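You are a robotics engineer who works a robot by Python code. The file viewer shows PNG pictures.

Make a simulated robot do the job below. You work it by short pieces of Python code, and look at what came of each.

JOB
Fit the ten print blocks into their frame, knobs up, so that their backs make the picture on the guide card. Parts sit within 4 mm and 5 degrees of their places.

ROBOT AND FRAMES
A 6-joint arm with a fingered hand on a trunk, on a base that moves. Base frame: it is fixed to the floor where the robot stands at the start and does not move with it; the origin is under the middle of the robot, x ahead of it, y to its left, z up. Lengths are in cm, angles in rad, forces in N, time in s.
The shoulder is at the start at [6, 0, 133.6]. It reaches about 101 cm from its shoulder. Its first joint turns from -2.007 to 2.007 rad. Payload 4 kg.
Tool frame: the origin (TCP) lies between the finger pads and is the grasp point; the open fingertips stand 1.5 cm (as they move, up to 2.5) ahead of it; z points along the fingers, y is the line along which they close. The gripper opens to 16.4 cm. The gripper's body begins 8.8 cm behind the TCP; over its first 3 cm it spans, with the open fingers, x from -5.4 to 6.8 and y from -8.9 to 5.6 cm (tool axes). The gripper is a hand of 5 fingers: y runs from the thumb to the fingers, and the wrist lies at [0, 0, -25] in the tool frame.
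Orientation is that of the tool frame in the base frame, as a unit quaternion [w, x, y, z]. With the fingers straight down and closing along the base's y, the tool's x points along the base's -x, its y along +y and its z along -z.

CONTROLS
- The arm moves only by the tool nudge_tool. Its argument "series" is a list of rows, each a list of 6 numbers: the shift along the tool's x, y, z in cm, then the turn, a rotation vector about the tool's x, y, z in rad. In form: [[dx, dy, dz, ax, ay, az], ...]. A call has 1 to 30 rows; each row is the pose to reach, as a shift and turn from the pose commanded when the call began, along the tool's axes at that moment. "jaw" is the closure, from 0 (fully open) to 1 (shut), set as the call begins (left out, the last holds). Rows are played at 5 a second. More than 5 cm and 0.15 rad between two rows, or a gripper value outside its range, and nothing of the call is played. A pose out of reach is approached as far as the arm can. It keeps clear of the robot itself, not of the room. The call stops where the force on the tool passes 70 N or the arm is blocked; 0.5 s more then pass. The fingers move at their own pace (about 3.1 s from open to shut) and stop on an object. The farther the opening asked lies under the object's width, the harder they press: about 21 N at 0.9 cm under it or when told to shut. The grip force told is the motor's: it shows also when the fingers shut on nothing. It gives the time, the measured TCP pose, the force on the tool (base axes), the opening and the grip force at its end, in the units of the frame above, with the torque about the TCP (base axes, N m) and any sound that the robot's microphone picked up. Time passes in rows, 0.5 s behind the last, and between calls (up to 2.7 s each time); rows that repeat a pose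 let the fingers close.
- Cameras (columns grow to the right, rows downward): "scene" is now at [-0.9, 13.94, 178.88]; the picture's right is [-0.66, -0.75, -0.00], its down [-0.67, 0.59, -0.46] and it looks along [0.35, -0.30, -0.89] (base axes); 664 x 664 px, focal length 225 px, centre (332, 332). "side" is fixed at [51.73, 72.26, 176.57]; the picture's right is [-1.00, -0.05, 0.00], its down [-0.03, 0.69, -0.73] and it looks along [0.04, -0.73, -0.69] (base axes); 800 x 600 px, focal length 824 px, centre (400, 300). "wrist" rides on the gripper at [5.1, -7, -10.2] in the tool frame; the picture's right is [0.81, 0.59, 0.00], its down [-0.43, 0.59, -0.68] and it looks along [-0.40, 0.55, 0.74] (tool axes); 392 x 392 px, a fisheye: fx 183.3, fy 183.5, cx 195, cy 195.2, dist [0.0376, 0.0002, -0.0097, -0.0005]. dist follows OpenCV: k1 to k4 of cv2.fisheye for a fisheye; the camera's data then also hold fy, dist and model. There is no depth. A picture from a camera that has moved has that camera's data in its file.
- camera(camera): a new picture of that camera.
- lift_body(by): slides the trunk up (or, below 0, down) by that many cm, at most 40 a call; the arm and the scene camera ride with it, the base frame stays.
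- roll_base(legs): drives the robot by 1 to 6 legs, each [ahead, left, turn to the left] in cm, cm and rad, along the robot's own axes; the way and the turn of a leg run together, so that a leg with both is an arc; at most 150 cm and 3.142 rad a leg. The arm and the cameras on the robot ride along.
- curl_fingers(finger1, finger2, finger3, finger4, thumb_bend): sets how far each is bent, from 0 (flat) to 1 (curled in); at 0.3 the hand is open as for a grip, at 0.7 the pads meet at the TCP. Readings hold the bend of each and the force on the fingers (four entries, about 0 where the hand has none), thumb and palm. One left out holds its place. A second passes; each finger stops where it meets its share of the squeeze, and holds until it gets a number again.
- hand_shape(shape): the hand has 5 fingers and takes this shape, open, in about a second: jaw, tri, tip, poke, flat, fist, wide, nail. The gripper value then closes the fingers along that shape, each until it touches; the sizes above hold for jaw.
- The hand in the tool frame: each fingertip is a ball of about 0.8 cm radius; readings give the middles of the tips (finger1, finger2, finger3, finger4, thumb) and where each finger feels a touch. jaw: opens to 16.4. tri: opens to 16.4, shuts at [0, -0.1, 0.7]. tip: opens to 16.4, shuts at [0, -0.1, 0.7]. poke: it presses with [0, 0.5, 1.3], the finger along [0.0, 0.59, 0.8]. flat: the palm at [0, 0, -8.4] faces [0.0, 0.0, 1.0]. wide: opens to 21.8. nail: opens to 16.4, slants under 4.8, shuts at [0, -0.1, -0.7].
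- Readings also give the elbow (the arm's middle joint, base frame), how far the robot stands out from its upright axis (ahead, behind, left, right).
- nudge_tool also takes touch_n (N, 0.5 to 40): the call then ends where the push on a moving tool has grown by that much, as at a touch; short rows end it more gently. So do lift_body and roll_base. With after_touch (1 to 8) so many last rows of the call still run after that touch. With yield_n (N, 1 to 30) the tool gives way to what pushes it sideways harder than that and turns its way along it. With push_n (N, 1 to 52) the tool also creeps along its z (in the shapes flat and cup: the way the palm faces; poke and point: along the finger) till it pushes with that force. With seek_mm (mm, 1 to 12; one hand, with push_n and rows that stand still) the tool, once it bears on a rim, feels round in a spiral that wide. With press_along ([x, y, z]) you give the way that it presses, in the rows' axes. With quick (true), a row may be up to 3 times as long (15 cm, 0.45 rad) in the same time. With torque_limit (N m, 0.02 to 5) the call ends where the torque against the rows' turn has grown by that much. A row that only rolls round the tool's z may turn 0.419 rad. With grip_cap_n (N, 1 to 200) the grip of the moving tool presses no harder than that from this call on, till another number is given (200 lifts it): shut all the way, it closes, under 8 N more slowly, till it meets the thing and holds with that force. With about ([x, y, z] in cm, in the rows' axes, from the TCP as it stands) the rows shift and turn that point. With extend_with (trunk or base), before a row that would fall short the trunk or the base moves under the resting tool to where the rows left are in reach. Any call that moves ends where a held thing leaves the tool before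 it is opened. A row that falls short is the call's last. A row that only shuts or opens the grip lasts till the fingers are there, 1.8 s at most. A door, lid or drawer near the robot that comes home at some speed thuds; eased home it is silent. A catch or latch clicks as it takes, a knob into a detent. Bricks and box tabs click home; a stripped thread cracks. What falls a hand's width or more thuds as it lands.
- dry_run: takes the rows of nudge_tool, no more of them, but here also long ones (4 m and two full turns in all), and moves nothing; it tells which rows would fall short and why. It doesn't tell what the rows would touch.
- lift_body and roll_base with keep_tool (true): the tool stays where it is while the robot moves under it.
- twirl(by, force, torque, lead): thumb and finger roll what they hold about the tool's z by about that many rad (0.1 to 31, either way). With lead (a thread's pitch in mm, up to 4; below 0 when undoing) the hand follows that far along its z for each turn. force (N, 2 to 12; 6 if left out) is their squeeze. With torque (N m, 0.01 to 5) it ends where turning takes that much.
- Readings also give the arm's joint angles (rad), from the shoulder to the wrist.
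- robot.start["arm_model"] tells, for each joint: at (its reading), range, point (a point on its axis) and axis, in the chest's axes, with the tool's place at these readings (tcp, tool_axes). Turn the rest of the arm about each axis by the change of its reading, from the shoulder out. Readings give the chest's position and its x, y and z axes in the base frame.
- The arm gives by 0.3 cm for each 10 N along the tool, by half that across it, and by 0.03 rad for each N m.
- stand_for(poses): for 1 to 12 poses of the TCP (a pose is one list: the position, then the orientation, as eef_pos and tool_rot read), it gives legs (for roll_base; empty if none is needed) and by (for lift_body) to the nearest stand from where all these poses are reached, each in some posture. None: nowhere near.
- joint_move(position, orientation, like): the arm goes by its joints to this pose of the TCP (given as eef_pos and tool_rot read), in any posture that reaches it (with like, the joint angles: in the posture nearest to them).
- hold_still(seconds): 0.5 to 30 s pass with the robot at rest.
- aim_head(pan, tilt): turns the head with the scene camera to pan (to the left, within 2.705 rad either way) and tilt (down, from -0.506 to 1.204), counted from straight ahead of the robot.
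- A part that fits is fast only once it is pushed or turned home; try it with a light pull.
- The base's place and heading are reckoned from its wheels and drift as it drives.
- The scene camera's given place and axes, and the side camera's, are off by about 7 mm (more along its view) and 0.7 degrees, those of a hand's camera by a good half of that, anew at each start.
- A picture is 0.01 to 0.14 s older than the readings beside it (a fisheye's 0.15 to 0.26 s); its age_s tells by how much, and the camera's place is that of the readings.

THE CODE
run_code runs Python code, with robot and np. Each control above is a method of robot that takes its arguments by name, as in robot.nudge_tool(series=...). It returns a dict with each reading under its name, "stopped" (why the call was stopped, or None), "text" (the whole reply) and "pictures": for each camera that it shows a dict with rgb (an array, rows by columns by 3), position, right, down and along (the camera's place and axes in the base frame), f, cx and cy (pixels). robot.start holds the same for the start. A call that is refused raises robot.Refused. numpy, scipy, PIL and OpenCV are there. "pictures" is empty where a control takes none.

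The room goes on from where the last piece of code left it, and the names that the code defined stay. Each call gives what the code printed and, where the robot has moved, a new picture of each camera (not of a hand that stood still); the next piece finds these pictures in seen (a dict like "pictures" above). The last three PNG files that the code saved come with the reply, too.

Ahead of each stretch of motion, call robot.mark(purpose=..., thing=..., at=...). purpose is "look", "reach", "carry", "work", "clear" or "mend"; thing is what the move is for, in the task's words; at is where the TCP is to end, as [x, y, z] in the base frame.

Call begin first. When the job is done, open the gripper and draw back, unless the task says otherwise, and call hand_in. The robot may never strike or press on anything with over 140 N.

Request:
begin()

```text
The code runs in /workdir/runs/start0.
t: 0.0
eef_pos: [17.8, -43.39, 103.03]
tool_rot: [0.0, 0.0, 1.0, 0.0]
force: [-1.4, -0.9, -0.3]
ft_torque: [0.0, -0.01, 0.03]
grip_width: 16.41
finger_force: 0.1
shape: jaw
bend: [0.3, 0.3, 0.3, 0.3, 0.3]
finger forces: [0.1, 0.0, 0.0, 0.0, 0.0, 0.1]
fingertips: [[8.47, -2.83, 0.62], [5.35, 7.32, 0.72], [-5.3, 7.3, 0.68], [-8.52, -2.8, 0.66], [0.06, -9.0, 0.78]]
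joint angles: [1.304, 0.553, 0.0, 2.082, 0.0, 0.506, -2.875]
elbow: [11.69, -20.94, 161.46]
trunk travel left (down, up): [-86.4, 12.6]
robot x, y, heading: [0.05, -0.01, 0.001]
stands out: [30.8, 30.8, 30.8, 53.2]
chest position: [0.03, -0.22, 133.6]
chest axes: [[1.0, 0.0, -0.0001], [0.0, 1.0, 0.0009], [0.0001, -0.0009, 1.0]]
head pan, tilt: [-0.719, 1.093]
at 0 s; pictures: scene, wrist, side
```

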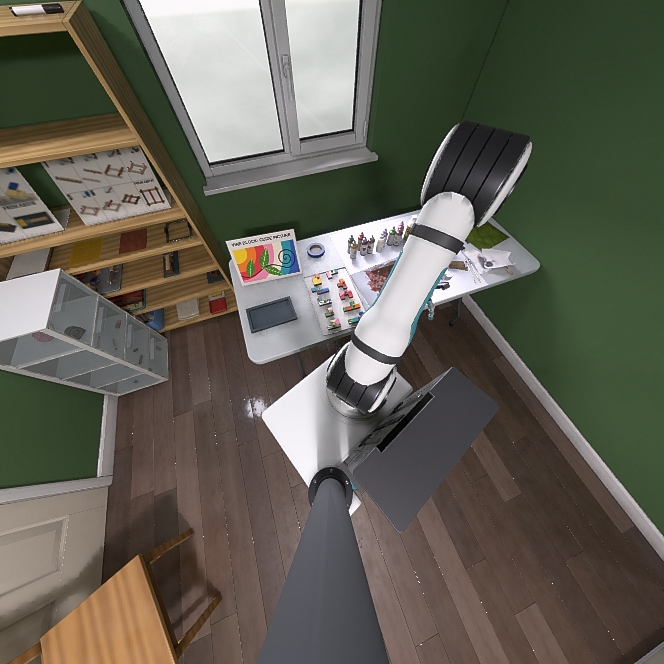

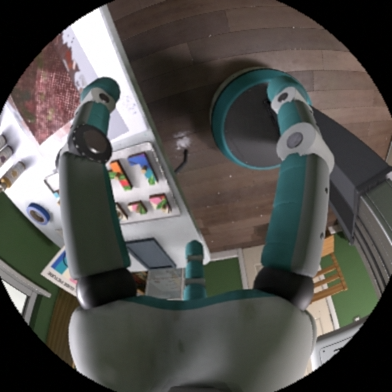

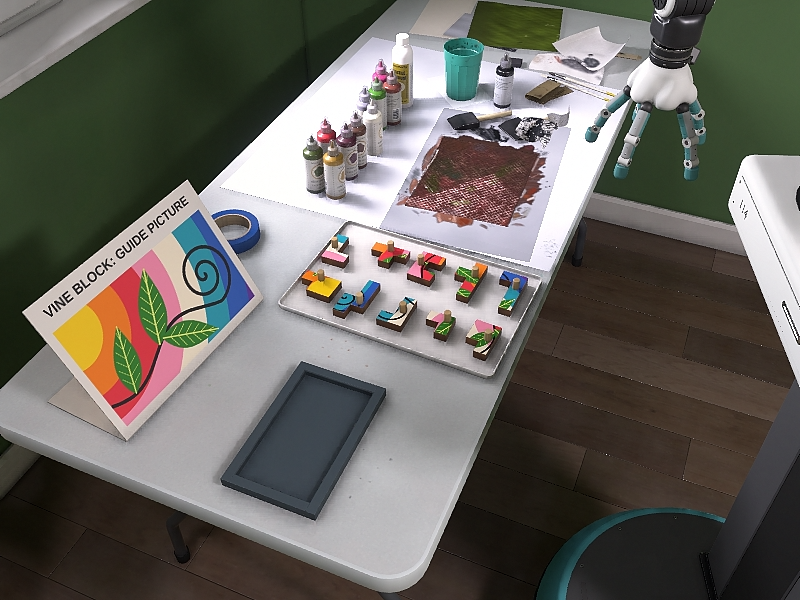

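```python
import numpy as np, cv2, os, json
from PIL import Image
print(robot.start.keys())
print(robot.start['arm_model'])
for k,v in robot.start['pictures'].items():
    print(k, {kk:(vv if kk!='rgb' else vv.shape) for kk,vv in v.items()})
print(os.listdir('.'))
P0=robot.start['pictures']
def crop(img,x0,y0,x1,y1,s,name,interp=cv2.INTER_CUBIC):
    c=cv2.resize(np.ascontiguousarray(img[y0:y1,x0:x1]),None,fx=s,fy=s,interpolation=interp)
    Image.fromarray(c).save(name); return c
crop(P0['side']['rgb'],270,210,550,390,5,'a.png')
crop(P0['side']['rgb'],10,170,280,450,4,'b.png')
crop(P0['scene']['rgb'],215,215,405,365,6,'c.png')
```

```text
dict_keys(['stopped', 'text', 't', 'eef_pos', 'tool_rot', 'force', 'ft_torque', 'grip_width', 'finger_force', 'shape', 'bend', 'finger forces', 'fingertips', 'joint angles', 'elbow', 'trunk travel left (down, up)', 'robot x, y, heading', 'stands out', 'chest position', 'chest axes', 'head pan, tilt', 'pictures', 'arm_model'])
{'at': [1.30446, 0.55327, 0.0, 2.08253, -0.00035, 0.5058, -2.87508], 'range': [[-1.95477, 1.95477], [-0.31416, 2.70526], [0.0, 0.0], [0.03491, 2.56563], [-2.86234, 2.86234], [-1.41372, 1.41372], [-3.00197, 3.00197]], 'point': [[5.98, 0.11, -9.97], [5.98, 0.12, 0.03], [7.44, -5.23, 9.04], [11.73, -20.93, 28.02], [14.27, -30.28, 18.6], [17.78, -43.15, -5.43], [17.78, -43.15, -12.43]], 'axis': [[0.0001, -0.0009, -1.0], [0.9648, 0.2631, -0.0001], [0.0, 0.0, 0.0], [0.9648, 0.2631, -0.0001], [0.1276, -0.4683, -0.8743], [0.9647, 0.2634, -0.0002], [0.0, -0.001, -1.0]], 'slides': [False, False, False, False, False, False, False], 'tcp': [17.78, -43.17, -30.43], 'tool_axes': [[-1.0, 0.0, 0.0], [0.0, 1.0, -0.001], [0.0, -0.001, -1.0]]}
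scene {'position': array([ -0.9 ,  13.94, 178.88]), 'right': array([-6.584e-01, -7.526e-01, -6.000e-04]), 'down': array([-0.6684,  0.5852, -0.4591]), 'along': array([ 0.3459, -0.3019, -0.8884]), 'f': 224.7, 'cx': 332.0, 'cy': 332.0, 'age_s': 0.122, 'rgb': (664, 664, 3)}
wrist {'position': array([ 12.7 , -50.35, 113.22]), 'right': array([-0.8097,  0.5867,  0.0033]), 'down': array([0.4337, 0.5947, 0.677 ]), 'along': array([ 0.3952,  0.5497, -0.736 ]), 'f': 183.3, 'cx': 195.0, 'cy': 195.2, 'fy': 183.5, 'dist': array([ 0.0376,  0.0002, -0.0097, -0.0005]), 'model': 'fisheye', 'age_s': 0.225, 'rgb': (392, 392, 3)}
side {'position': array([ 51.73,  72.26, 176.57]), 'right': array([-0.9988, -0.0486,  0.    ]), 'down': array([-0.0334,  0.6867, -0.7261]), 'along': array([ 0.0353, -0.7253, -0.6875]), 'f': 824.2, 'cx': 400.0, 'cy': 300.0, 'age_s': 0.12, 'rgb': (600, 800, 3)}
['now.json', '.link', '.new', '.mark', '.shown', 'printed.txt', 'pics']
at 0 s; pictures: a.png, b.png, c.png
```

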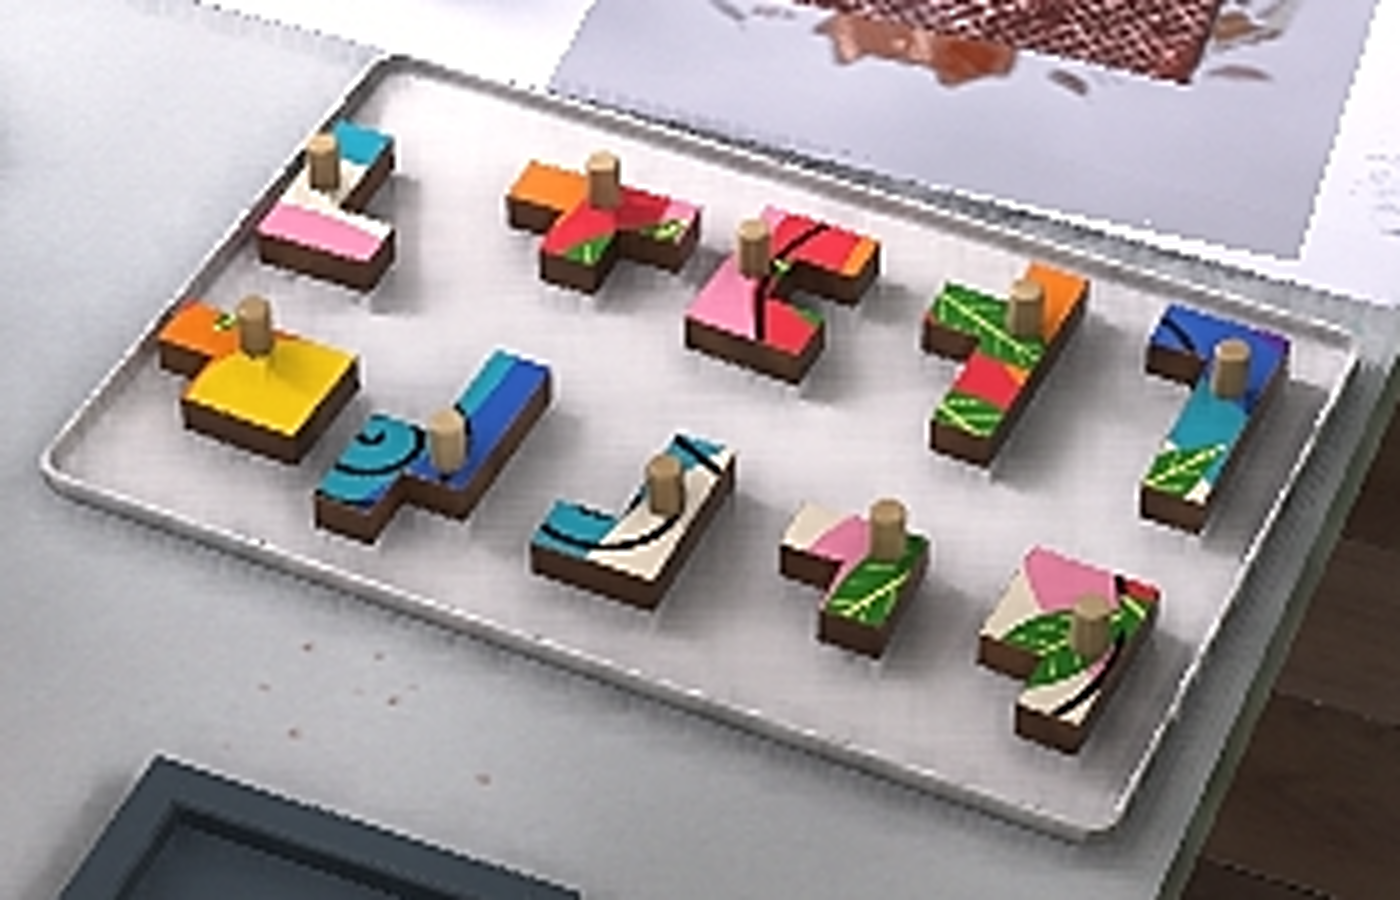

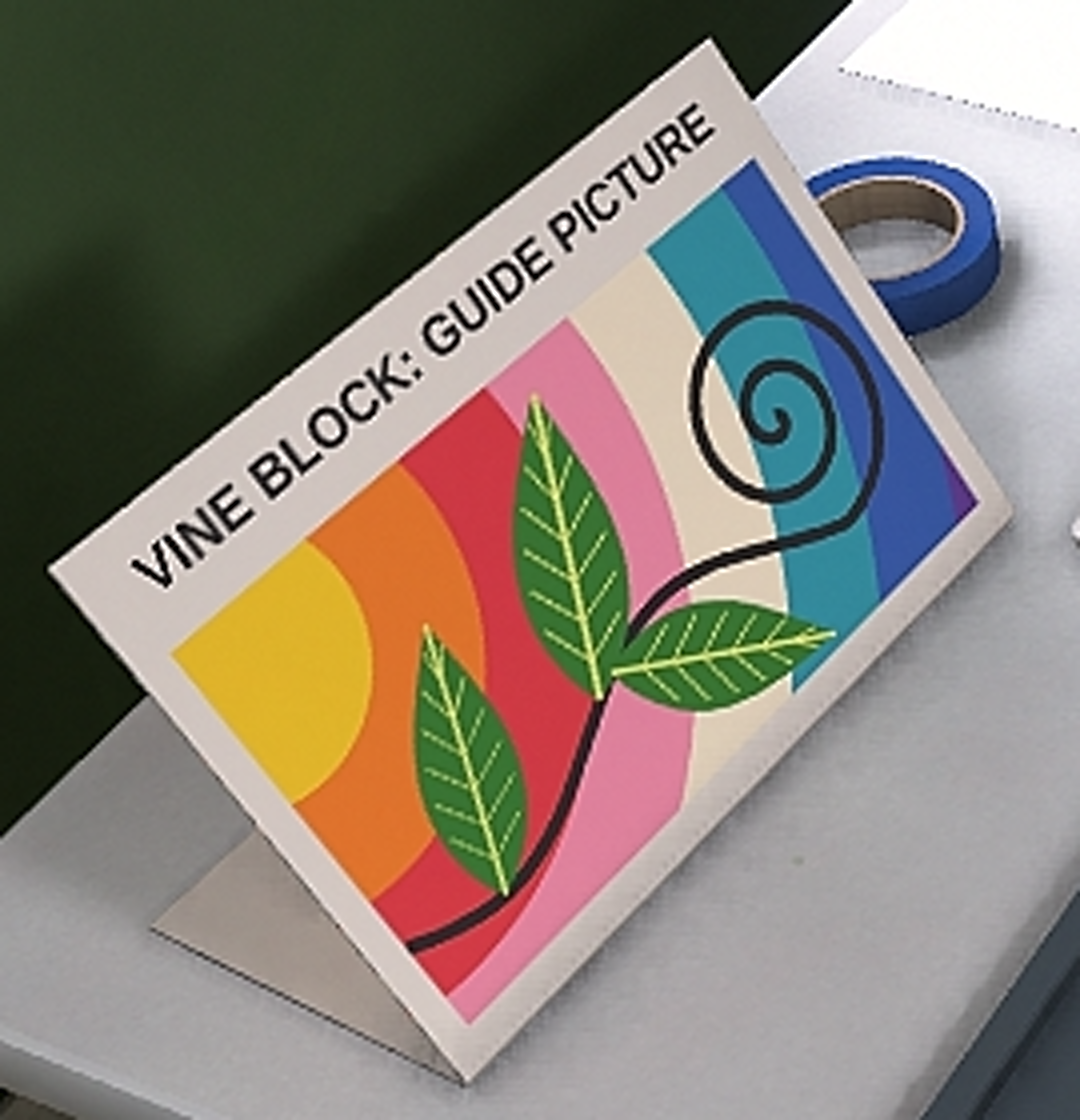

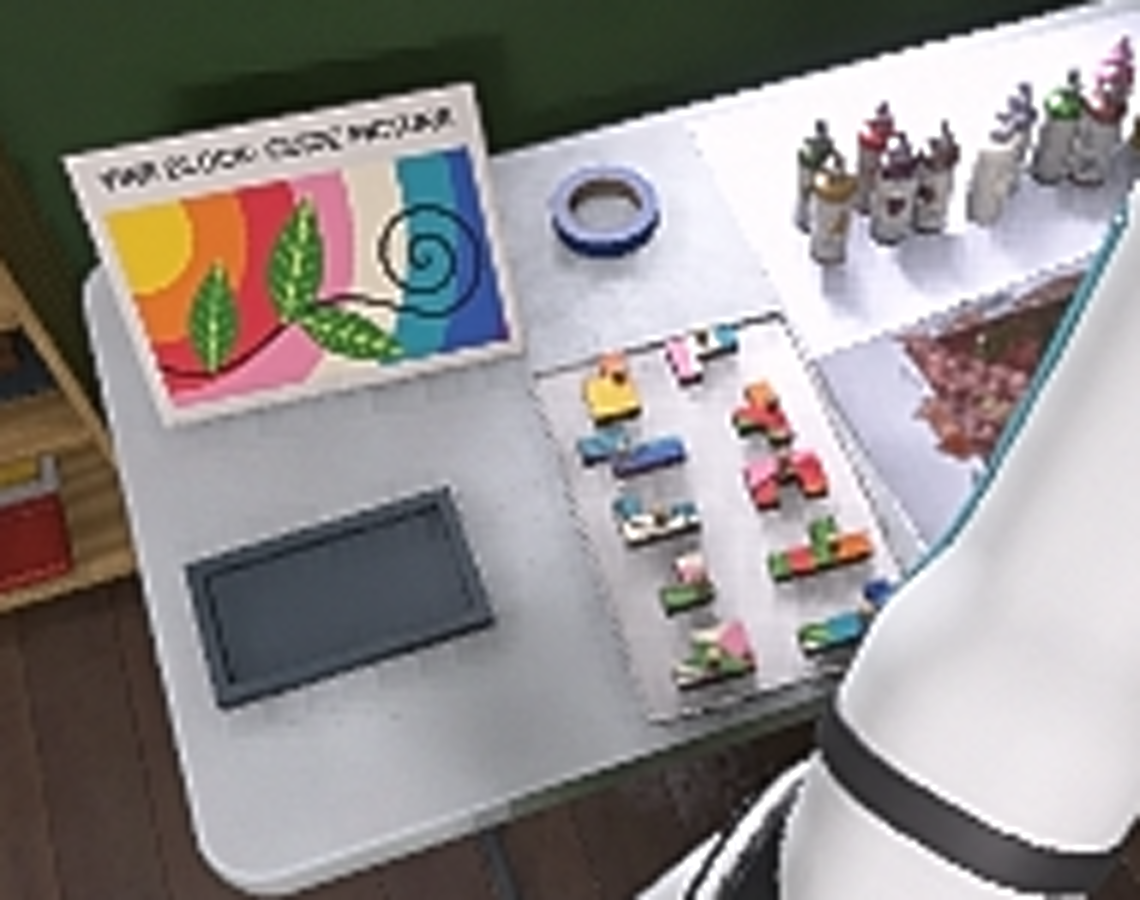

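```python
from scipy.spatial.transform import Rotation as Rot
from scipy.optimize import least_squares
def camR(c): return np.stack([c['right'],c['down'],c['along']],0)
def proj(c,P):
    P=np.asarray(P,float); sh=P.shape[:-1]; P=P.reshape(-1,3)
    q=(P-c['position'])@camR(c).T
    if c.get('model')=='fisheye':
        r=np.hypot(q[:,0],q[:,1]); th=np.arctan2(r,q[:,2]); k=c['dist']
        td=th*(1+k[0]*th**2+k[1]*th**4+k[2]*th**6+k[3]*th**8)
        s=td/np.maximum(r,1e-9)
        u=np.stack([c['f']*s*q[:,0]+c['cx'],c['fy']*s*q[:,1]+c['cy']],1)
    else:
        u=np.stack([c['f']*q[:,0]/q[:,2]+c['cx'],c['f']*q[:,1]/q[:,2]+c['cy']],1)
    return u.reshape(*sh,2)
def ray(c,u):
    u=np.asarray(u,float); sh=u.shape[:-1]; u=u.reshape(-1,2)
    x=(u[:,0]-c['cx'])/c['f']; y=(u[:,1]-c['cy'])/c.get('fy',c['f'])
    if c.get('model')=='fisheye':
        td=np.hypot(x,y); th=td.copy(); k=c['dist']
        for _ in range(20):
            f=th*(1+k[0]*th**2+k[1]*th**4+k[2]*th**6+k[3]*th**8)-td
            d=1+3*k[0]*th**2+5*k[1]*th**4+7*k[2]*th**6+9*k[3]*th**8
            th-=f/d
        s=np.sin(th)/np.maximum(td,1e-9)
        q=np.stack([x*s,y*s,np.cos(th)],1)
    else:
        q=np.stack([x,y,np.ones_like(x)],1); q/=np.linalg.norm(q,axis=1,keepdims=True)
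    return (q@camR(c)).reshape(*sh,3)
def onz(c,u,z):
    d=ray(c,u); t=(z-c['position'][2])/d[...,2]
    return c['position']+d*t[...,None]
def tri(obs):
    A=np.zeros((3,3)); b=np.zeros(3)
    for c,u in obs:
        d=ray(c,u); M=np.eye(3)-np.outer(d,d); A+=M; b+=M@c['position']
    p=np.linalg.solve(A,b)
    return p,[np.round(proj(c,p)-u,1) for c,u in obs]
S=P0['side']; C=P0['scene']; W=P0['wrist']
def cs(x,y): return (215+(x+.5)/6-.5,215+(y+.5)/6-.5)
pairs={'f1':((302,361.5),cs(449,487)),'f2':((386,389),cs(494,622)),'f3':((316,514),cs(222,706)),'f4':((221,478),cs(187,566)),
'cardTL':((10+47/4,170+570/4),cs(63,157)),'cardTR':((10+711/4,170+38/4),cs(472,84)),'cardBR':((10+1015/4,170+517/4),cs(524,352)),'cardBL':((10+465/4,170+1083/4),cs(168,428))}
for k,(a,b) in pairs.items():
    print(k,tri([(S,np.array(a)),(C,np.array(b))]))
crop(P0['side']['rgb'],205,345,405,535,6,'a.png')
crop(P0['wrist']['rgb'],20,120,200,300,6,'b.png')
```

```text
f1 (array([ 72.18589534, -18.12824968,  76.14874511]), [array([0.3, 0.4]), array([-0. , -0.2])])
f2 (array([ 57.85951023, -12.57708701,  76.23811095]), [array([1.4, 1.7]), array([-0. , -0.7])])
f3 (array([66.37352112, 10.19161209, 76.11128723]), [array([0.5, 0.5]), array([-0. , -0.2])])
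f4 (array([80.79862735,  4.93848749, 76.0733702 ]), [array([0.5, 0.6]), array([-0. , -0.2])])
cardTL (array([108.42015718,  -7.34373886,  96.37559468]), [array([-0.3, -0.5]), array([0. , 0.2])])
cardTR (array([ 92.75794246, -39.96601501,  96.28270727]), [array([0.1, 0.3]), array([ 0. , -0.1])])
cardBR (array([ 81.38880549, -33.92260382,  75.00511753]), [array([-0.1, -0.1]), array([0., 0.])])
cardBL (array([97.15760325, -2.18732256, 74.4400647 ]), [array([0.2, 0.2]), array([-0. , -0.1])])
at 0 s; pictures: a.png, b.png
```

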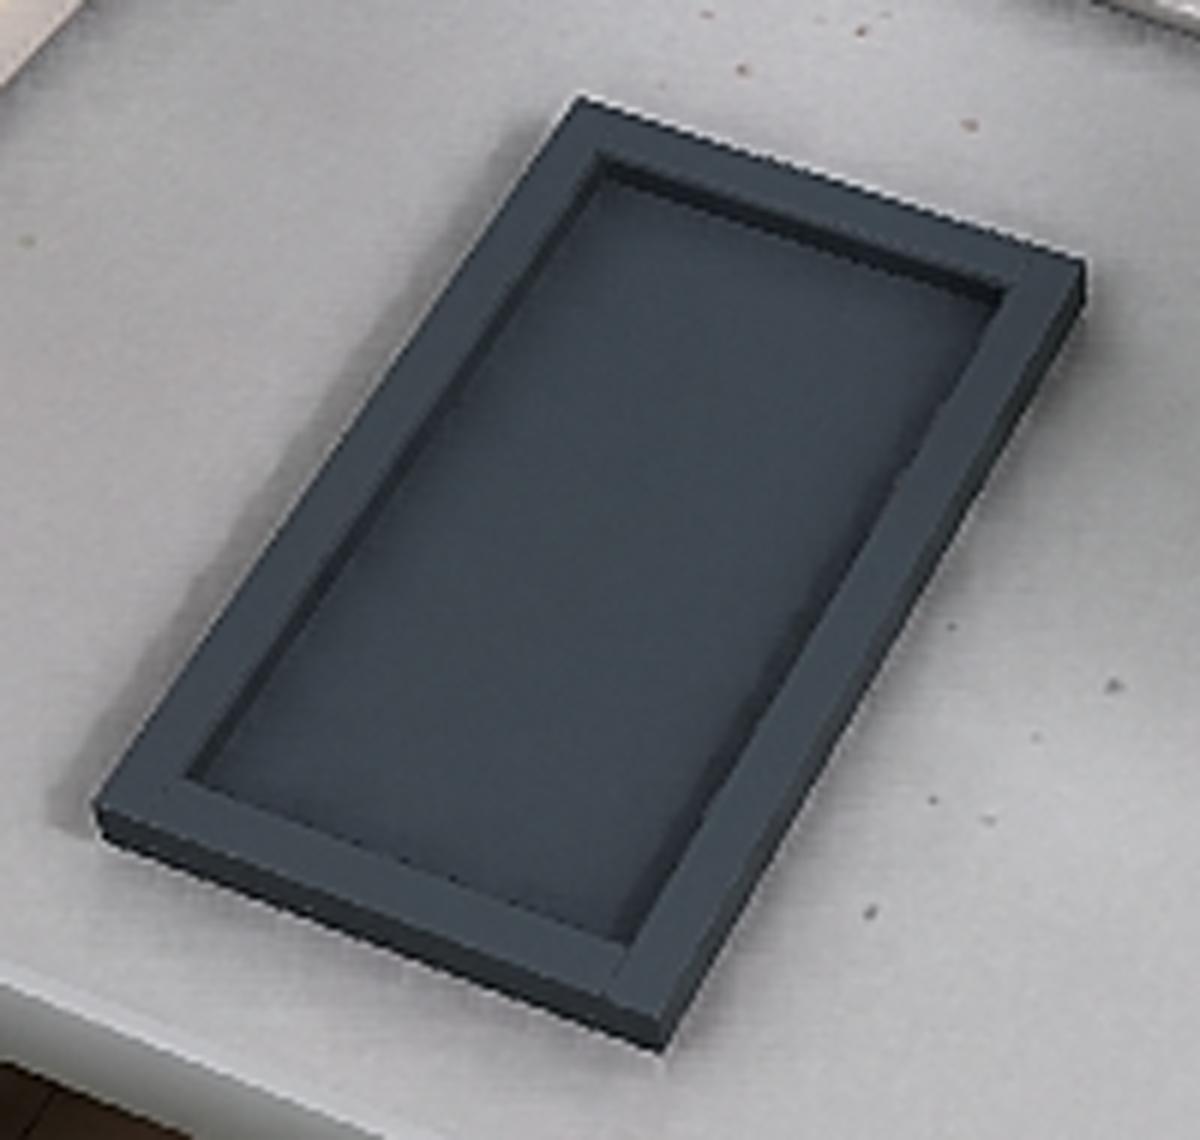

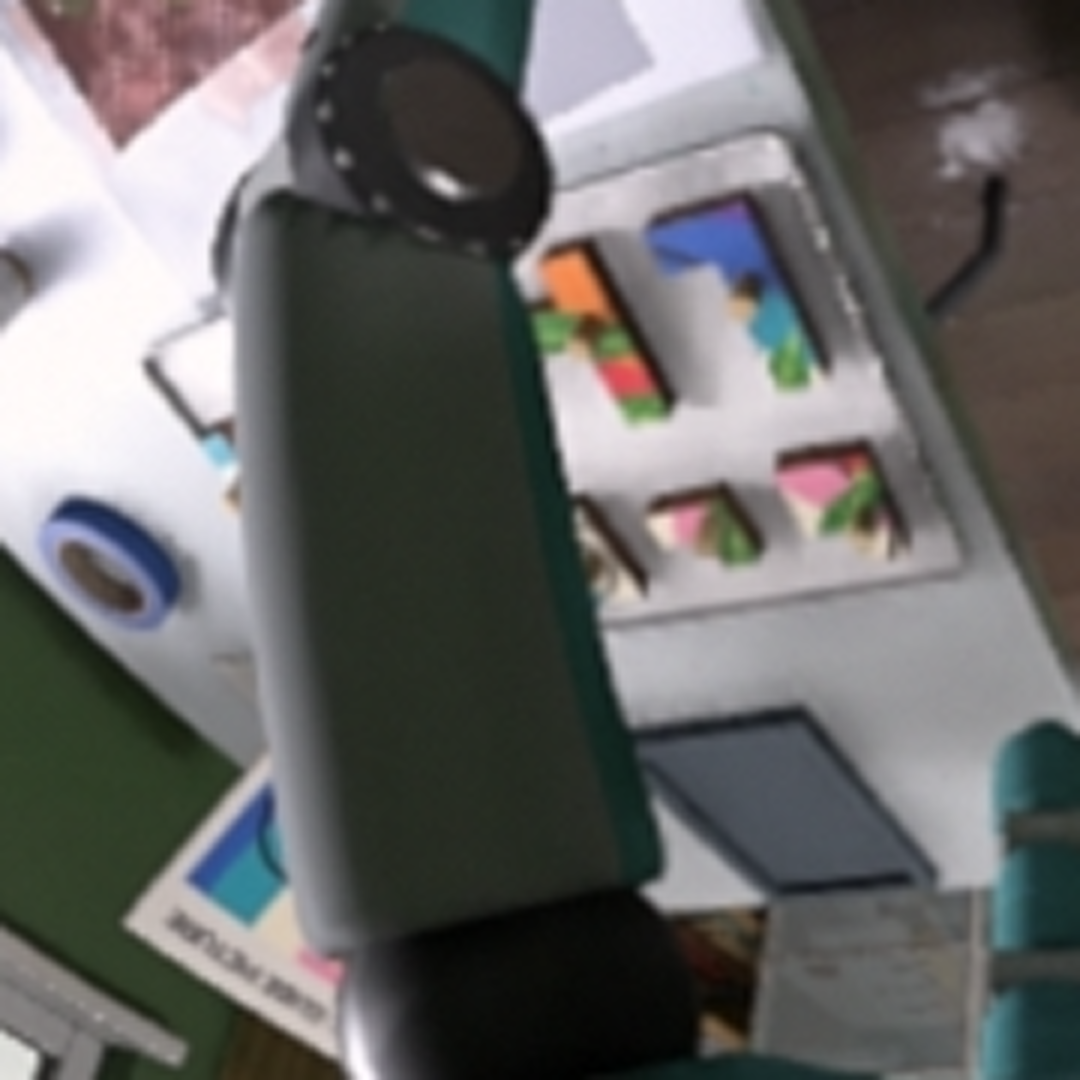

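```python
def ortho(c,z,x0,x1,y0,y1,s,ang=0,ctr=None,interp=cv2.INTER_CUBIC):
    # image: up = +x, left = +y
    xs=np.arange(x1,x0,-1/s); ys=np.arange(y1,y0,-1/s)
    X,Y=np.meshgrid(xs,ys,indexing='ij')
    if ctr is not None:
        ca,sa=np.cos(ang),np.sin(ang); X,Y=ctr[0]+ca*X-sa*Y,ctr[1]+sa*X+ca*Y
    u=proj(c,np.stack([X,Y,np.full_like(X,z)],-1)).astype(np.float32)
    return cv2.remap(c['rgb'],u[...,0],u[...,1],interp)
o=ortho(S,76.3,35,85,-58,-10,24); Image.fromarray(o).save('a.png')
def sb(x,y): return (10+(x+.5)/4-.5,170+(y+.5)/4-.5)
src=np.float32([sb(171,653),sb(755,158),sb(978,503),sb(468,1025)])
dst=np.float32([[0,0],[1080,0],[1080,600],[0,600]])
Hc=cv2.getPerspectiveTransform(src,dst)
card=cv2.warpPerspective(S['rgb'],Hc,(1080,600),flags=cv2.INTER_CUBIC)
cg=card.copy()
for i in range(10): cv2.line(cg,(i*120,0),(i*120,600),(255,255,255),1)
for j in range(6): cv2.line(cg,(0,j*120),(1080,j*120),(255,255,255),1)
Image.fromarray(cg).save('b.png')
def sa(x,y): return (205+(x+.5)/6-.5,345+(y+.5)/6-.5)
inn=onz(S,np.array([sa(600,150),sa(1008,289),sa(630,946),sa(183,776)]),76.1)
out=onz(S,np.array([sa(582,97),sa(1087,261),sa(660,1019),sa(92,803)]),76.1)
for q in (inn,out):
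    print(q.round(2), np.linalg.norm(q-np.roll(q,1,0),axis=1).round(2))
```

```text
[[ 71.6  -16.52  76.1 ]
 [ 60.19 -12.17  76.1 ]
 [ 67.59   8.26  76.1 ]
 [ 78.99   4.06  76.1 ]] [21.87 12.22 21.73 12.15]
[[ 72.35 -18.43  76.1 ]
 [ 58.16 -13.24  76.1 ]
 [ 66.65  10.17  76.1 ]
 [ 81.03   4.93  76.1 ]] [24.92 15.11 24.9  15.3 ]
at 0 s; pictures: a.png, b.png
```

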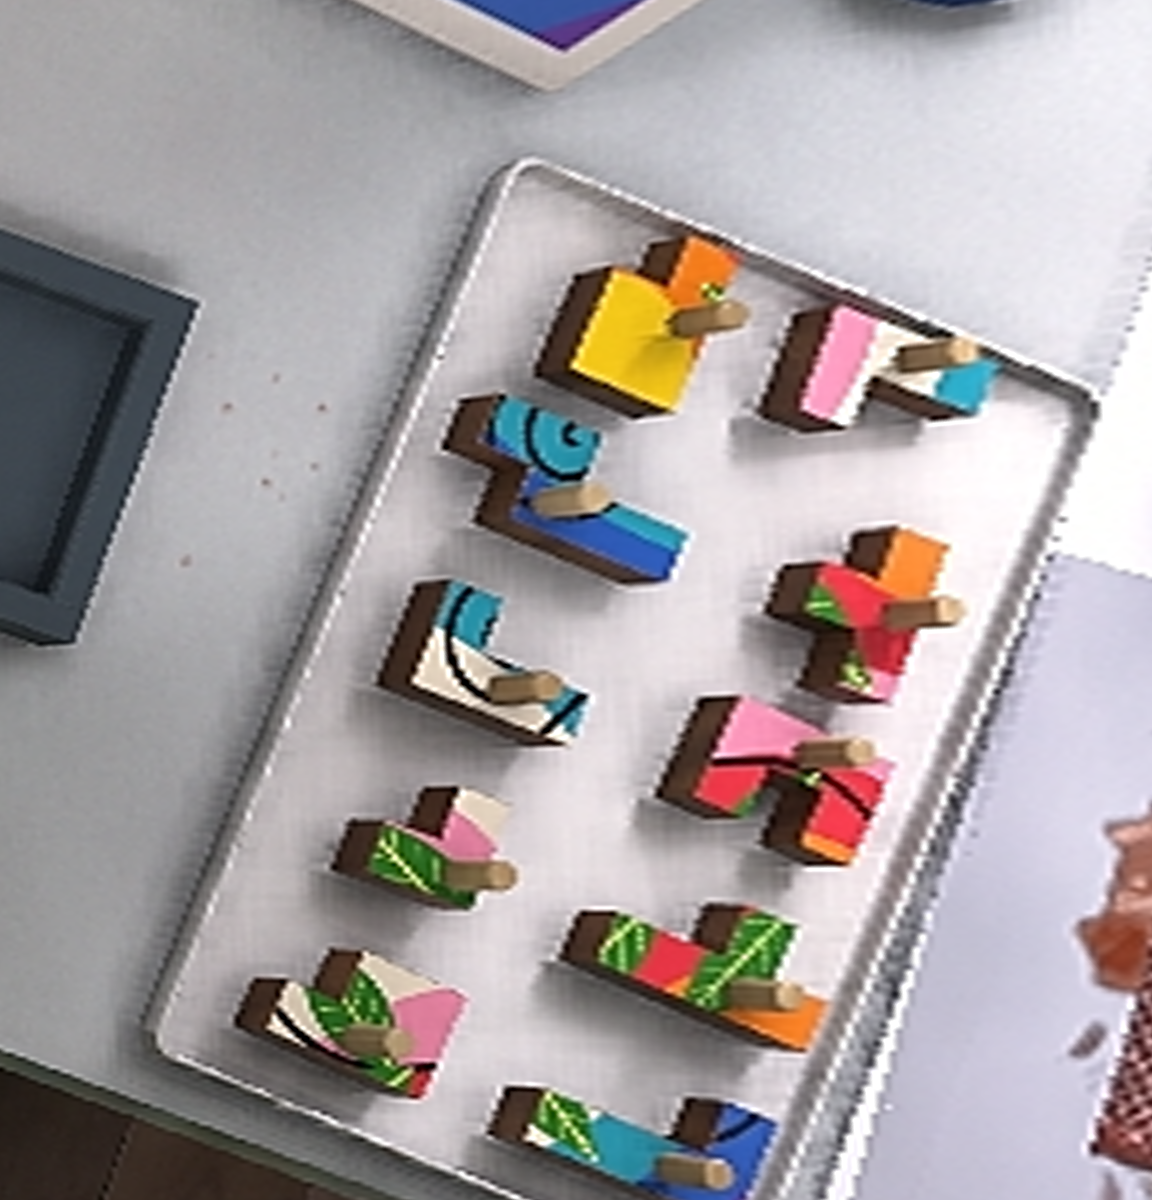

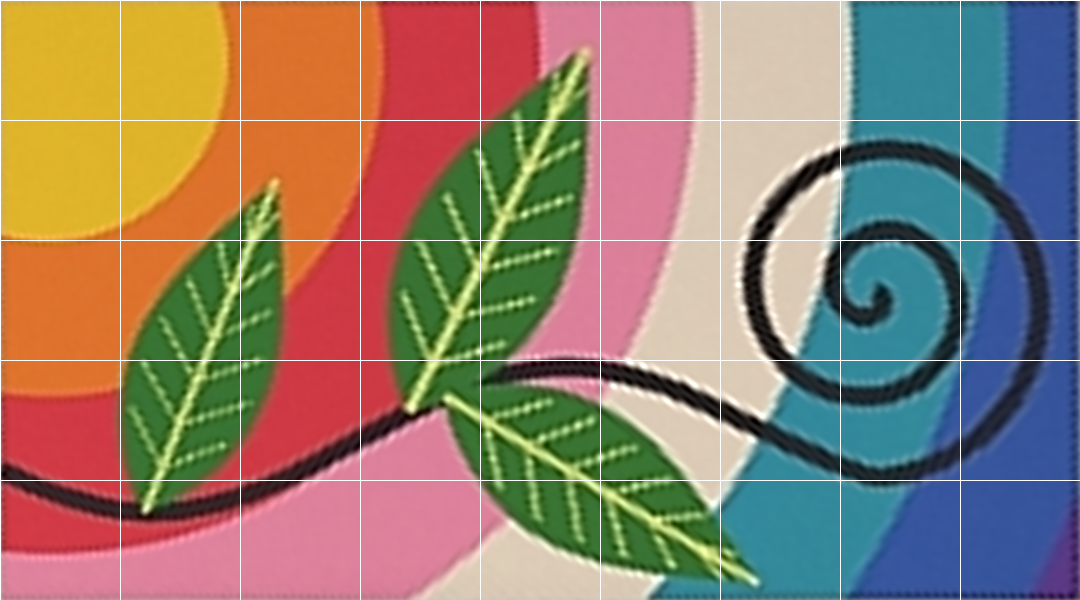

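```python
import time; print(os.cpu_count())
print('table edge',onz(S,np.array([[425,565],[470,455],[545,290],[600,172],[380,578],[10,428]]),74.6).round(1))
print('bottles',onz(S,np.array([[335,197],[315,192],[237,240]]),74.6).round(1))
print('trunk',tri([(S,np.array([748,157])),(C,np.array([410,390]))]), tri([(S,np.array([748,157])),(C,np.array([333,355]))]))
print('floor base',onz(S,np.array([[540,590],[580,530],[660,508]]),12).round(1))
print('leg', onz(S,np.array([[182,562],[577,265]]),0).round(1))
def quat_yaw(psi):
    R=Rot.from_euler('z',psi)*Rot.from_quat([0,1,0,0]); x,y,z,w=R.as_quat(); return [w,x,y,z]
poses=[[x,y,z]+quat_yaw(-1.9) for x,y,z in [(77,2,78),(71,-14,78),(71,-38,78),(70,-48,78),(36,-52,78),(41,-25,78),(70,-48,92),(77,2,92)]]
r=robot.stand_for(poses=poses); print(r['text'])
crop(P0['scene']['rgb'],200,280,520,560,3.5,'a.png')
crop(P0['side']['rgb'],560,0,800,240,4,'b.png')
```

```text
2
table edge [[ 51.1  16.2  74.6]
 [ 44.8  -2.   74.6]
 [ 30.7 -39.2  74.6]
 [ 15.9 -77.4  74.6]
 [ 57.   18.4  74.6]
 [115.8  -3.6  74.6]]
bottles [[ 71.9 -65.7  74.6]
 [ 76.3 -67.2  74.6]
 [ 89.5 -50.8  74.6]]
trunk (array([  3.05836896, -17.03518727, 114.61776678]), [array([65.1, 28.2]), array([ -9.3, -29.1])]) (array([ 16.65372499,  -1.48122364, 126.75583269]), [array([20. , 16.3]), array([ -0.7, -10.5])])
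floor base [[ 26.2 -13.6  12. ]
 [ 16.2 -28.4  12. ]
 [ -2.7 -35.   12. ]]
leg [[ 107.3  -22.8    0. ]
 [   3.9 -133.4   -0. ]]
legs: [[15.0, -15.0, 0.0]]
by: -10.0
at 0 s; pictures: scene, wrist, side, a.png, b.png
```

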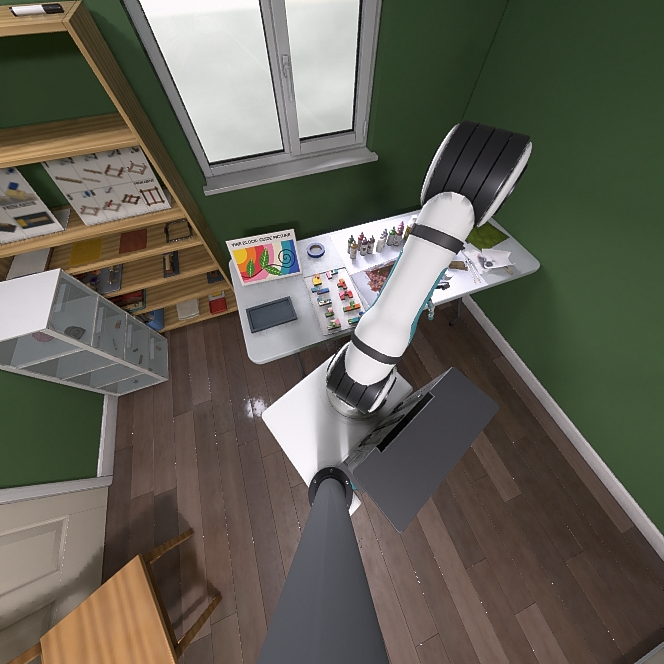

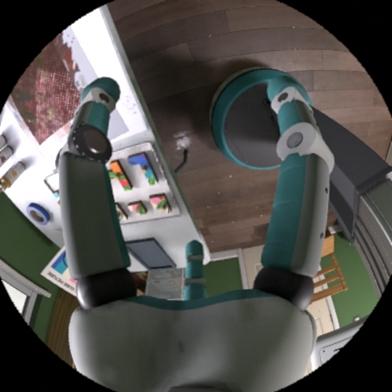

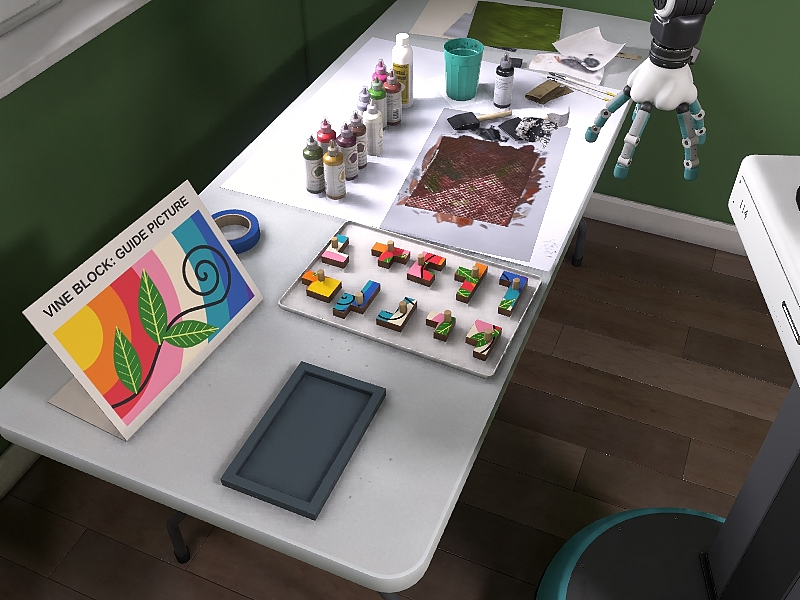

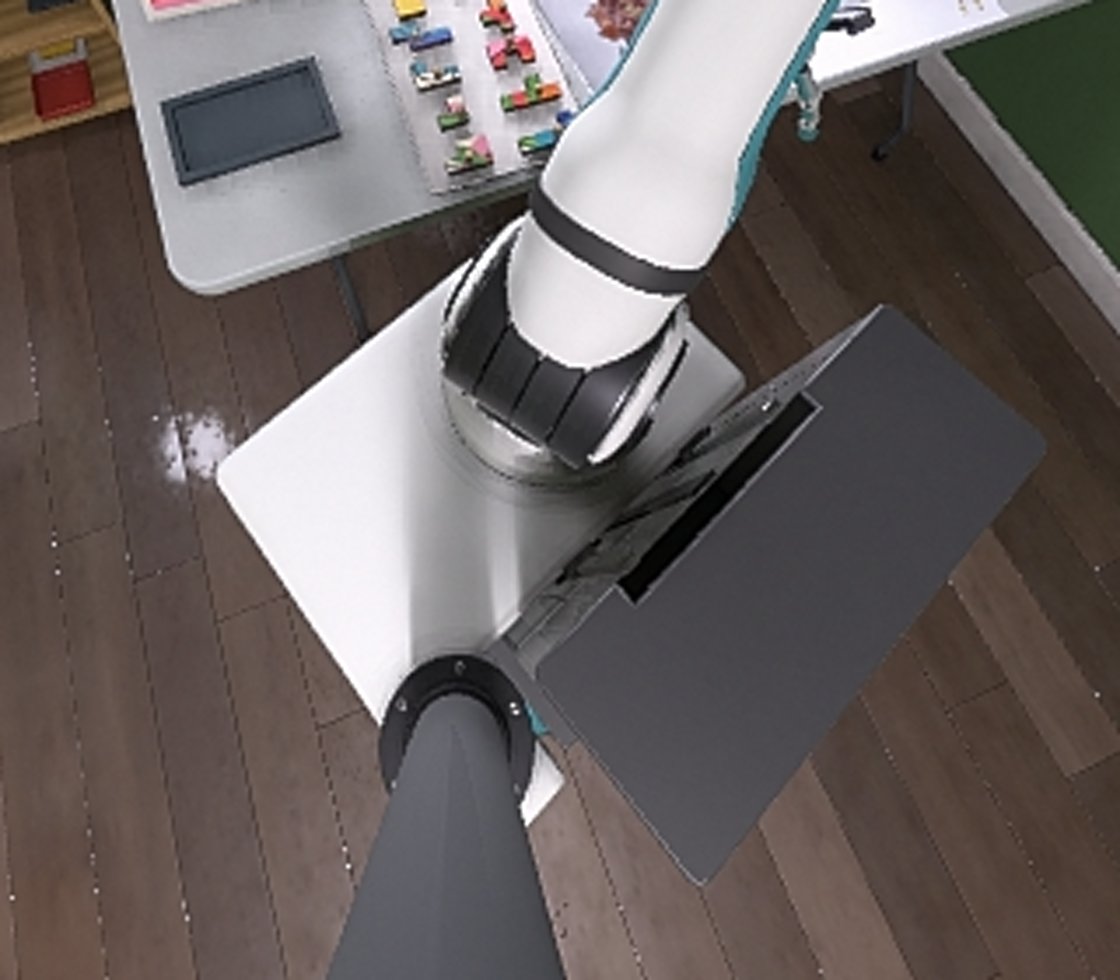

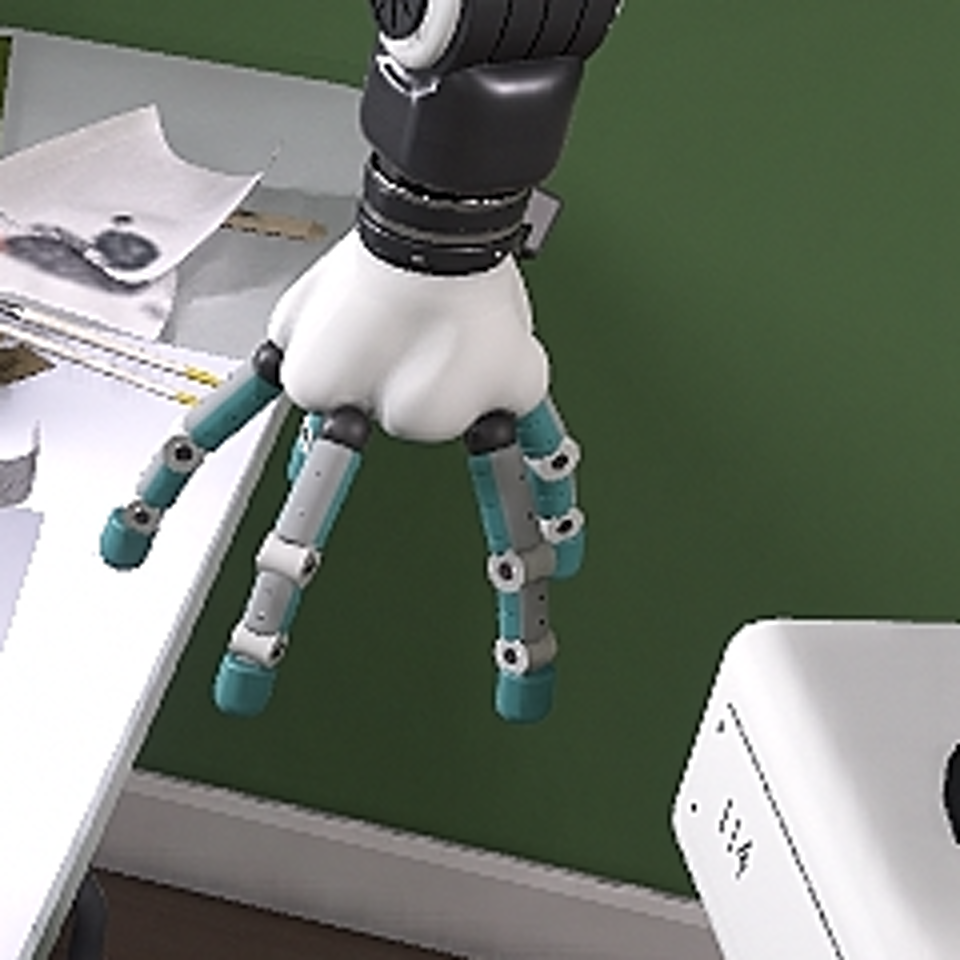

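```python
import importlib, shutil, sys
for m in ['numba','torch','jax','skimage','sklearn','matplotlib']:
    print(m, importlib.util.find_spec(m) is not None)
print(shutil.which('gcc'),shutil.which('cc'), np.__version__, cv2.__version__, sys.version)
crop(P0['side']['rgb'],295,225,455,335,8,'a.png',cv2.INTER_NEAREST)
```

```text
numba False
torch False
jax False
skimage False
sklearn False
matplotlib False
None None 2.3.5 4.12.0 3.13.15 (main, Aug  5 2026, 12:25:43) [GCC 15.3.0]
at 0 s; pictures: a.png
```

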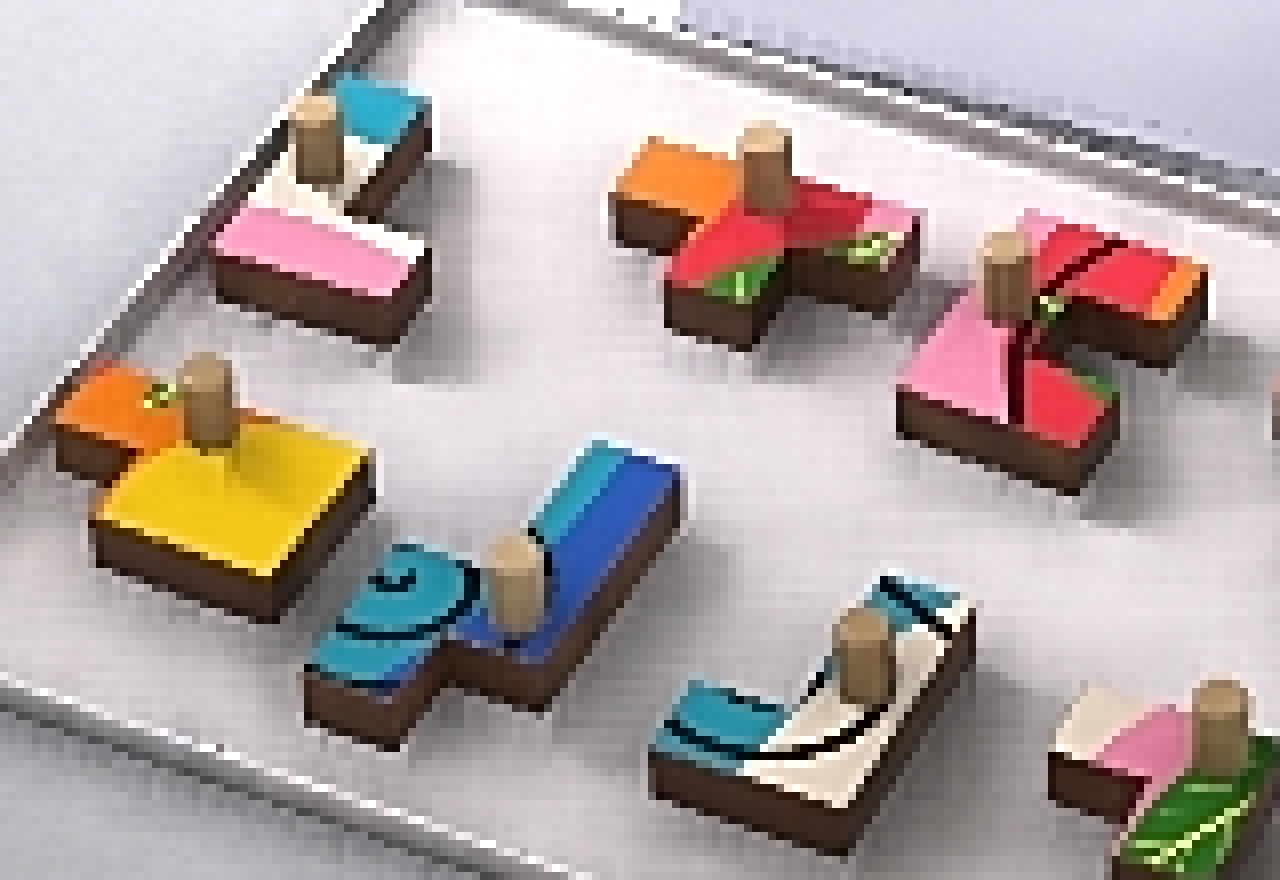

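```python
from scipy.ndimage import map_coordinates, gaussian_filter
def samp(img,u):
    u=np.asarray(u); return np.stack([map_coordinates(img[...,k].astype(float),[u[...,1],u[...,0]],order=3,mode='nearest') for k in range(3)],-1)
def edge_line(img,a,b,w=2.5,n=120,m=0.04):
    a=np.array(a,float);b=np.array(b,float); t=(b-a)/np.linalg.norm(b-a); nn=np.array([-t[1],t[0]])
    ss=np.linspace(m,1-m,n); off=np.arange(-w,w+1e-6,0.1)
    U=a+(b-a)*ss[:,None,None]+nn*off[None,:,None]
    I=samp(gaussian_filter(img.astype(float),(0.6,0.6,0)),U); g=np.linalg.norm(np.gradient(I,axis=1),axis=2)
    k=g.argmax(1); gm=g.max(1); o=off[k]; ok=gm>0.35*np.median(gm)
    r=least_squares(lambda p:(p[0]+p[1]*ss-o)[ok],[0,0],loss='cauchy',f_scale=0.2)
    return a+nn*r.x[0], b+nn*(r.x[0]+r.x[1]), np.median(np.abs(r.fun))
def quad_refine(img,q,**kw):
    L=[]
    for i in range(4):
        a,b,e=edge_line(img,q[i],q[(i+1)%4],**kw); L.append(np.cross([*a,1],[*b,1]))
    o=[]
    for i in range(4):
        p=np.cross(L[i-1],L[i]); o.append(p[:2]/p[2])
    return np.array(o)
src2=quad_refine(S['rgb'],src); print(src2-src)
Hc=cv2.getPerspectiveTransform(np.float32(src2),np.float32([[-.5,-.5],[1079.5,-.5],[1079.5,599.5],[-.5,599.5]]))
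card=cv2.warpPerspective(S['rgb'],Hc,(1080,600),flags=cv2.INTER_CUBIC)
TEX=cv2.copyMakeBorder(card[6:-6,6:-6],6,6,6,6,cv2.BORDER_REPLICATE).astype(np.float32)
TEX=cv2.GaussianBlur(TEX,(0,0),1.5)
lib=r'''
import numpy as np, cv2
from scipy.spatial.transform import Rotation as Rot
CELLS={'A':[(0,0),(1,0),(0,1),(1,1),(2,1)],'B':[(5,0),(5,1),(6,0),(7,0)],'C':[(2,0),(3,0),(4,0),(3,1)],
'D':[(8,0),(8,1),(8,2),(7,2),(7,3)],'E':[(6,1),(7,1),(6,2),(6,3)],'F':[(5,2),(4,2),(4,1)],'G':[(0,3),(0,4),(1,4),(2,4),(2,3)],
'H':[(0,2),(1,2),(2,2),(3,2),(1,3)],'I':[(3,3),(4,3),(5,3),(3,4),(4,4)],'J':[(5,4),(6,4),(7,4),(8,4),(8,3)]}
KNOB={'A':(1,1),'B':(6,0),'C':(3,0),'D':(8,2),'E':(6,2),'F':(4,2),'G':(1,4),'H':(1,2),'I':(4,3),'J':(7,4)}
def maxrects(cells):
    S=set(cells); R=[]
    cs=[c for c,r in cells]; rs=[r for c,r in cells]
    for c0 in range(min(cs),max(cs)+1):
     for c1 in range(c0,max(cs)+1):
      for r0 in range(min(rs),max(rs)+1):
       for r1 in range(r0,max(rs)+1):
        if all((c,r) in S for c in range(c0,c1+1) for r in range(r0,r1+1)): R.append((c0,c1,r0,r1))
    return [a for a in R if not any(b!=a and b[0]<=a[0] and b[1]>=a[1] and b[2]<=a[2] and b[3]>=a[3] for b in R)]
RECTS={k:maxrects(v) for k,v in CELLS.items()}
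def boxes(name,D):
    if name=='FR':
        a,b,w,hr,d=D['Li']/2,D['Wi']/2,D['w'],D['hr'],D['dep']
        return [((-a-w,b,-hr),(a+w,b+w,0)),((-a-w,-b-w,-hr),(a+w,-b,0)),((-a-w,-b-w,-hr),(-a,b+w,0)),((a,-b-w,-hr),(a+w,b+w,0)),((-a,-b,-hr),(a,b,-d))]
    p,s,h=D['p'],D['s'],D['h']; kc,kr=KNOB[name]
    return [(((c0-kc-.5)*p+s,-(r1-kr+.5)*p+s,-h),((c1-kc+.5)*p-s,-(r0-kr-.5)*p-s,0)) for c0,c1,r0,r1 in RECTS[name]]
def cast(name,D,T,o,d):
    # T: object->world. returns t, kind, local hit
    R=T[:3,:3]; ol=((o-T[:3,3])@R).astype(np.float32); dl=(d@R.astype(np.float32))
    dx,dy,dz=[np.ascontiguousarray(dl[:,i]) for i in range(3)]
    inv=[1/np.where(np.abs(v)<1e-9,np.float32(1e-9),v) for v in (dx,dy,dz)]
    t=np.full(len(d),1e6,np.float32); kind=np.zeros(len(d),np.int8)
    for bi,(lo,hi) in enumerate(boxes(name,D)):
        n=[];f=[]
        for i in range(3):
            a=np.float32(lo[i]-ol[i])*inv[i]; b=np.float32(hi[i]-ol[i])*inv[i]
            n.append(np.minimum(a,b)); f.append(np.maximum(a,b))
        tn=np.maximum(np.maximum(n[0],n[1]),n[2]); tf=np.minimum(np.minimum(f[0],f[1]),f[2])
        h=(tn<=tf)&(tn>0)&(tn<t-1e-4)
        k=np.where(tn==n[2],8 if (name=='FR' and bi==4) else 1,np.where(tn==n[0],np.where(dx<0,2,3),np.where(dy<0,4,5))).astype(np.int8)
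        t=np.where(h,tn,t); kind=np.where(h,k,kind)
    if name!='FR':
        r,hk=D['rk'],D['hk']; kx,ky=D.get('kx',0),D.get('ky',0); ox,oy=np.float32(ol[0]-kx),np.float32(ol[1]-ky)
        a=dx*dx+dy*dy+1e-12; b=ox*dx+oy*dy; cr=ox*dy-oy*dx; disc=a*r*r-cr*cr
        sq=np.sqrt(np.maximum(disc,0)); t0=(-b-sq)/a; t1=(-b+sq)/a
        za=(0-ol[2])*inv[2]; zb=np.float32(hk-ol[2])*inv[2]; zn=np.minimum(za,zb); zf=np.maximum(za,zb)
        tn=np.maximum(t0,zn); tf=np.minimum(t1,zf); h=(disc>0)&(tn<=tf)&(tn>0)&(tn<t)
        t=np.where(h,tn,t); kind=np.where(h,np.where(tn==zn,7,6).astype(np.int8),kind)
    return t,kind,ol+dl*t[:,None]
def T_xyzt(x,y,z,th):
    T=np.eye(4); T[:3,:3]=Rot.from_euler('z',th).as_matrix(); T[:3,3]=x,y,z; return T
def T_exp(v):
    T=np.eye(4); T[:3,:3]=Rot.from_rotvec(v[3:]).as_matrix(); T[:3,3]=v[:3]; return T
def T_log(T): return np.r_[T[:3,3],Rot.from_matrix(T[:3,:3]).as_rotvec()]
def yaw(T): return np.arctan2(T[1,0],T[0,0])
def desc(T): return np.r_[T[:3,3],np.degrees([yaw(T),T[0,2],T[1,2]])].round(2)
'''
exec(lib)
D=dict(p=2.4,s=0.05,h=1.5,rk=0.55,hk=2.2,Li=21.8,Wi=12.2,w=1.5,hr=1.5,dep=1.0)
def texat(name,X,D):
    kc,kr=KNOB[name]
    u=((X[:,0]-D.get('tx',0))/D['p']+kc+.5)*120-.5; v=(-(X[:,1]-D.get('ty',0))/D['p']+kr+.5)*120-.5
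    n=len(u); pad=(-n)%1000
    if n==0: return np.zeros((0,3),np.float32)
    u=np.r_[u,np.zeros(pad)].astype(np.float32).reshape(-1,1000); v=np.r_[v,np.zeros(pad)].astype(np.float32).reshape(-1,1000)
    return cv2.remap(TEX,u,v,cv2.INTER_LINEAR,borderMode=cv2.BORDER_REPLICATE).reshape(-1,3)[:n]
def o2w(col,row): return 85-row/24,-10-col/24
init={'A':((683,324),-22),'B':((912,358),-112),'C':((897,616),158),'D':((546,505),155),'E':((503,690),-22),'F':((455,875),-20),'G':((808,755),66),'H':((742,995),68),'I':((357,1040),65),'J':((670,1168),-112)}
OBJ={k:T_xyzt(*o2w(*v[0]),76.3,np.radians(v[1])) for k,v in init.items()}
OBJ['FR']=T_xyzt(*inn.mean(0),np.radians(-109.9))
def wire(c,objs,D,roi,s,name=None,col=(255,0,255)):
    x0,y0,x1,y1=roi
    U=np.stack(np.meshgrid(x0-.5+(np.arange((x1-x0)*s)+.5)/s,y0-.5+(np.arange((y1-y0)*s)+.5)/s),-1)
    d=ray(c,U).reshape(-1,3).astype(np.float32); tb=np.full(len(d),1e5,np.float32); lab=np.zeros(len(d),np.int32)
    for i,(k,T) in enumerate(objs.items()):
        v=T[:3,3]-c['position']; L=np.linalg.norm(v); rad=16 if k=='FR' else 8
        idx=np.nonzero(d@(v/L)>np.sqrt(max(1-(rad/L)**2,0)))[0] if rad<L else np.arange(len(d))
        t,kd,_=cast(k,D,T,c['position'],d[idx]); h=t<tb[idx]; tb[idx[h]]=t[h]; lab[idx[h]]=i*10+kd[h].astype(int)
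    lab=lab.reshape(U.shape[:2]); e=(lab!=np.roll(lab,1,0))|(lab!=np.roll(lab,1,1))
    im=cv2.resize(np.ascontiguousarray(c['rgb'][y0:y1,x0:x1]),None,fx=s,fy=s,interpolation=cv2.INTER_CUBIC); im[e]=col
    if name: Image.fromarray(im).save(name)
    return im
_=wire(S,OBJ,D,(290,225,540,370),6,'a.png')
```

```text
[[-0.3890346  -0.00618085]
 [-0.42190272 -0.12932003]
 [ 0.10531523 -0.07855634]
 [ 0.02067875  0.16293047]]
at 0 s; pictures: a.png
```

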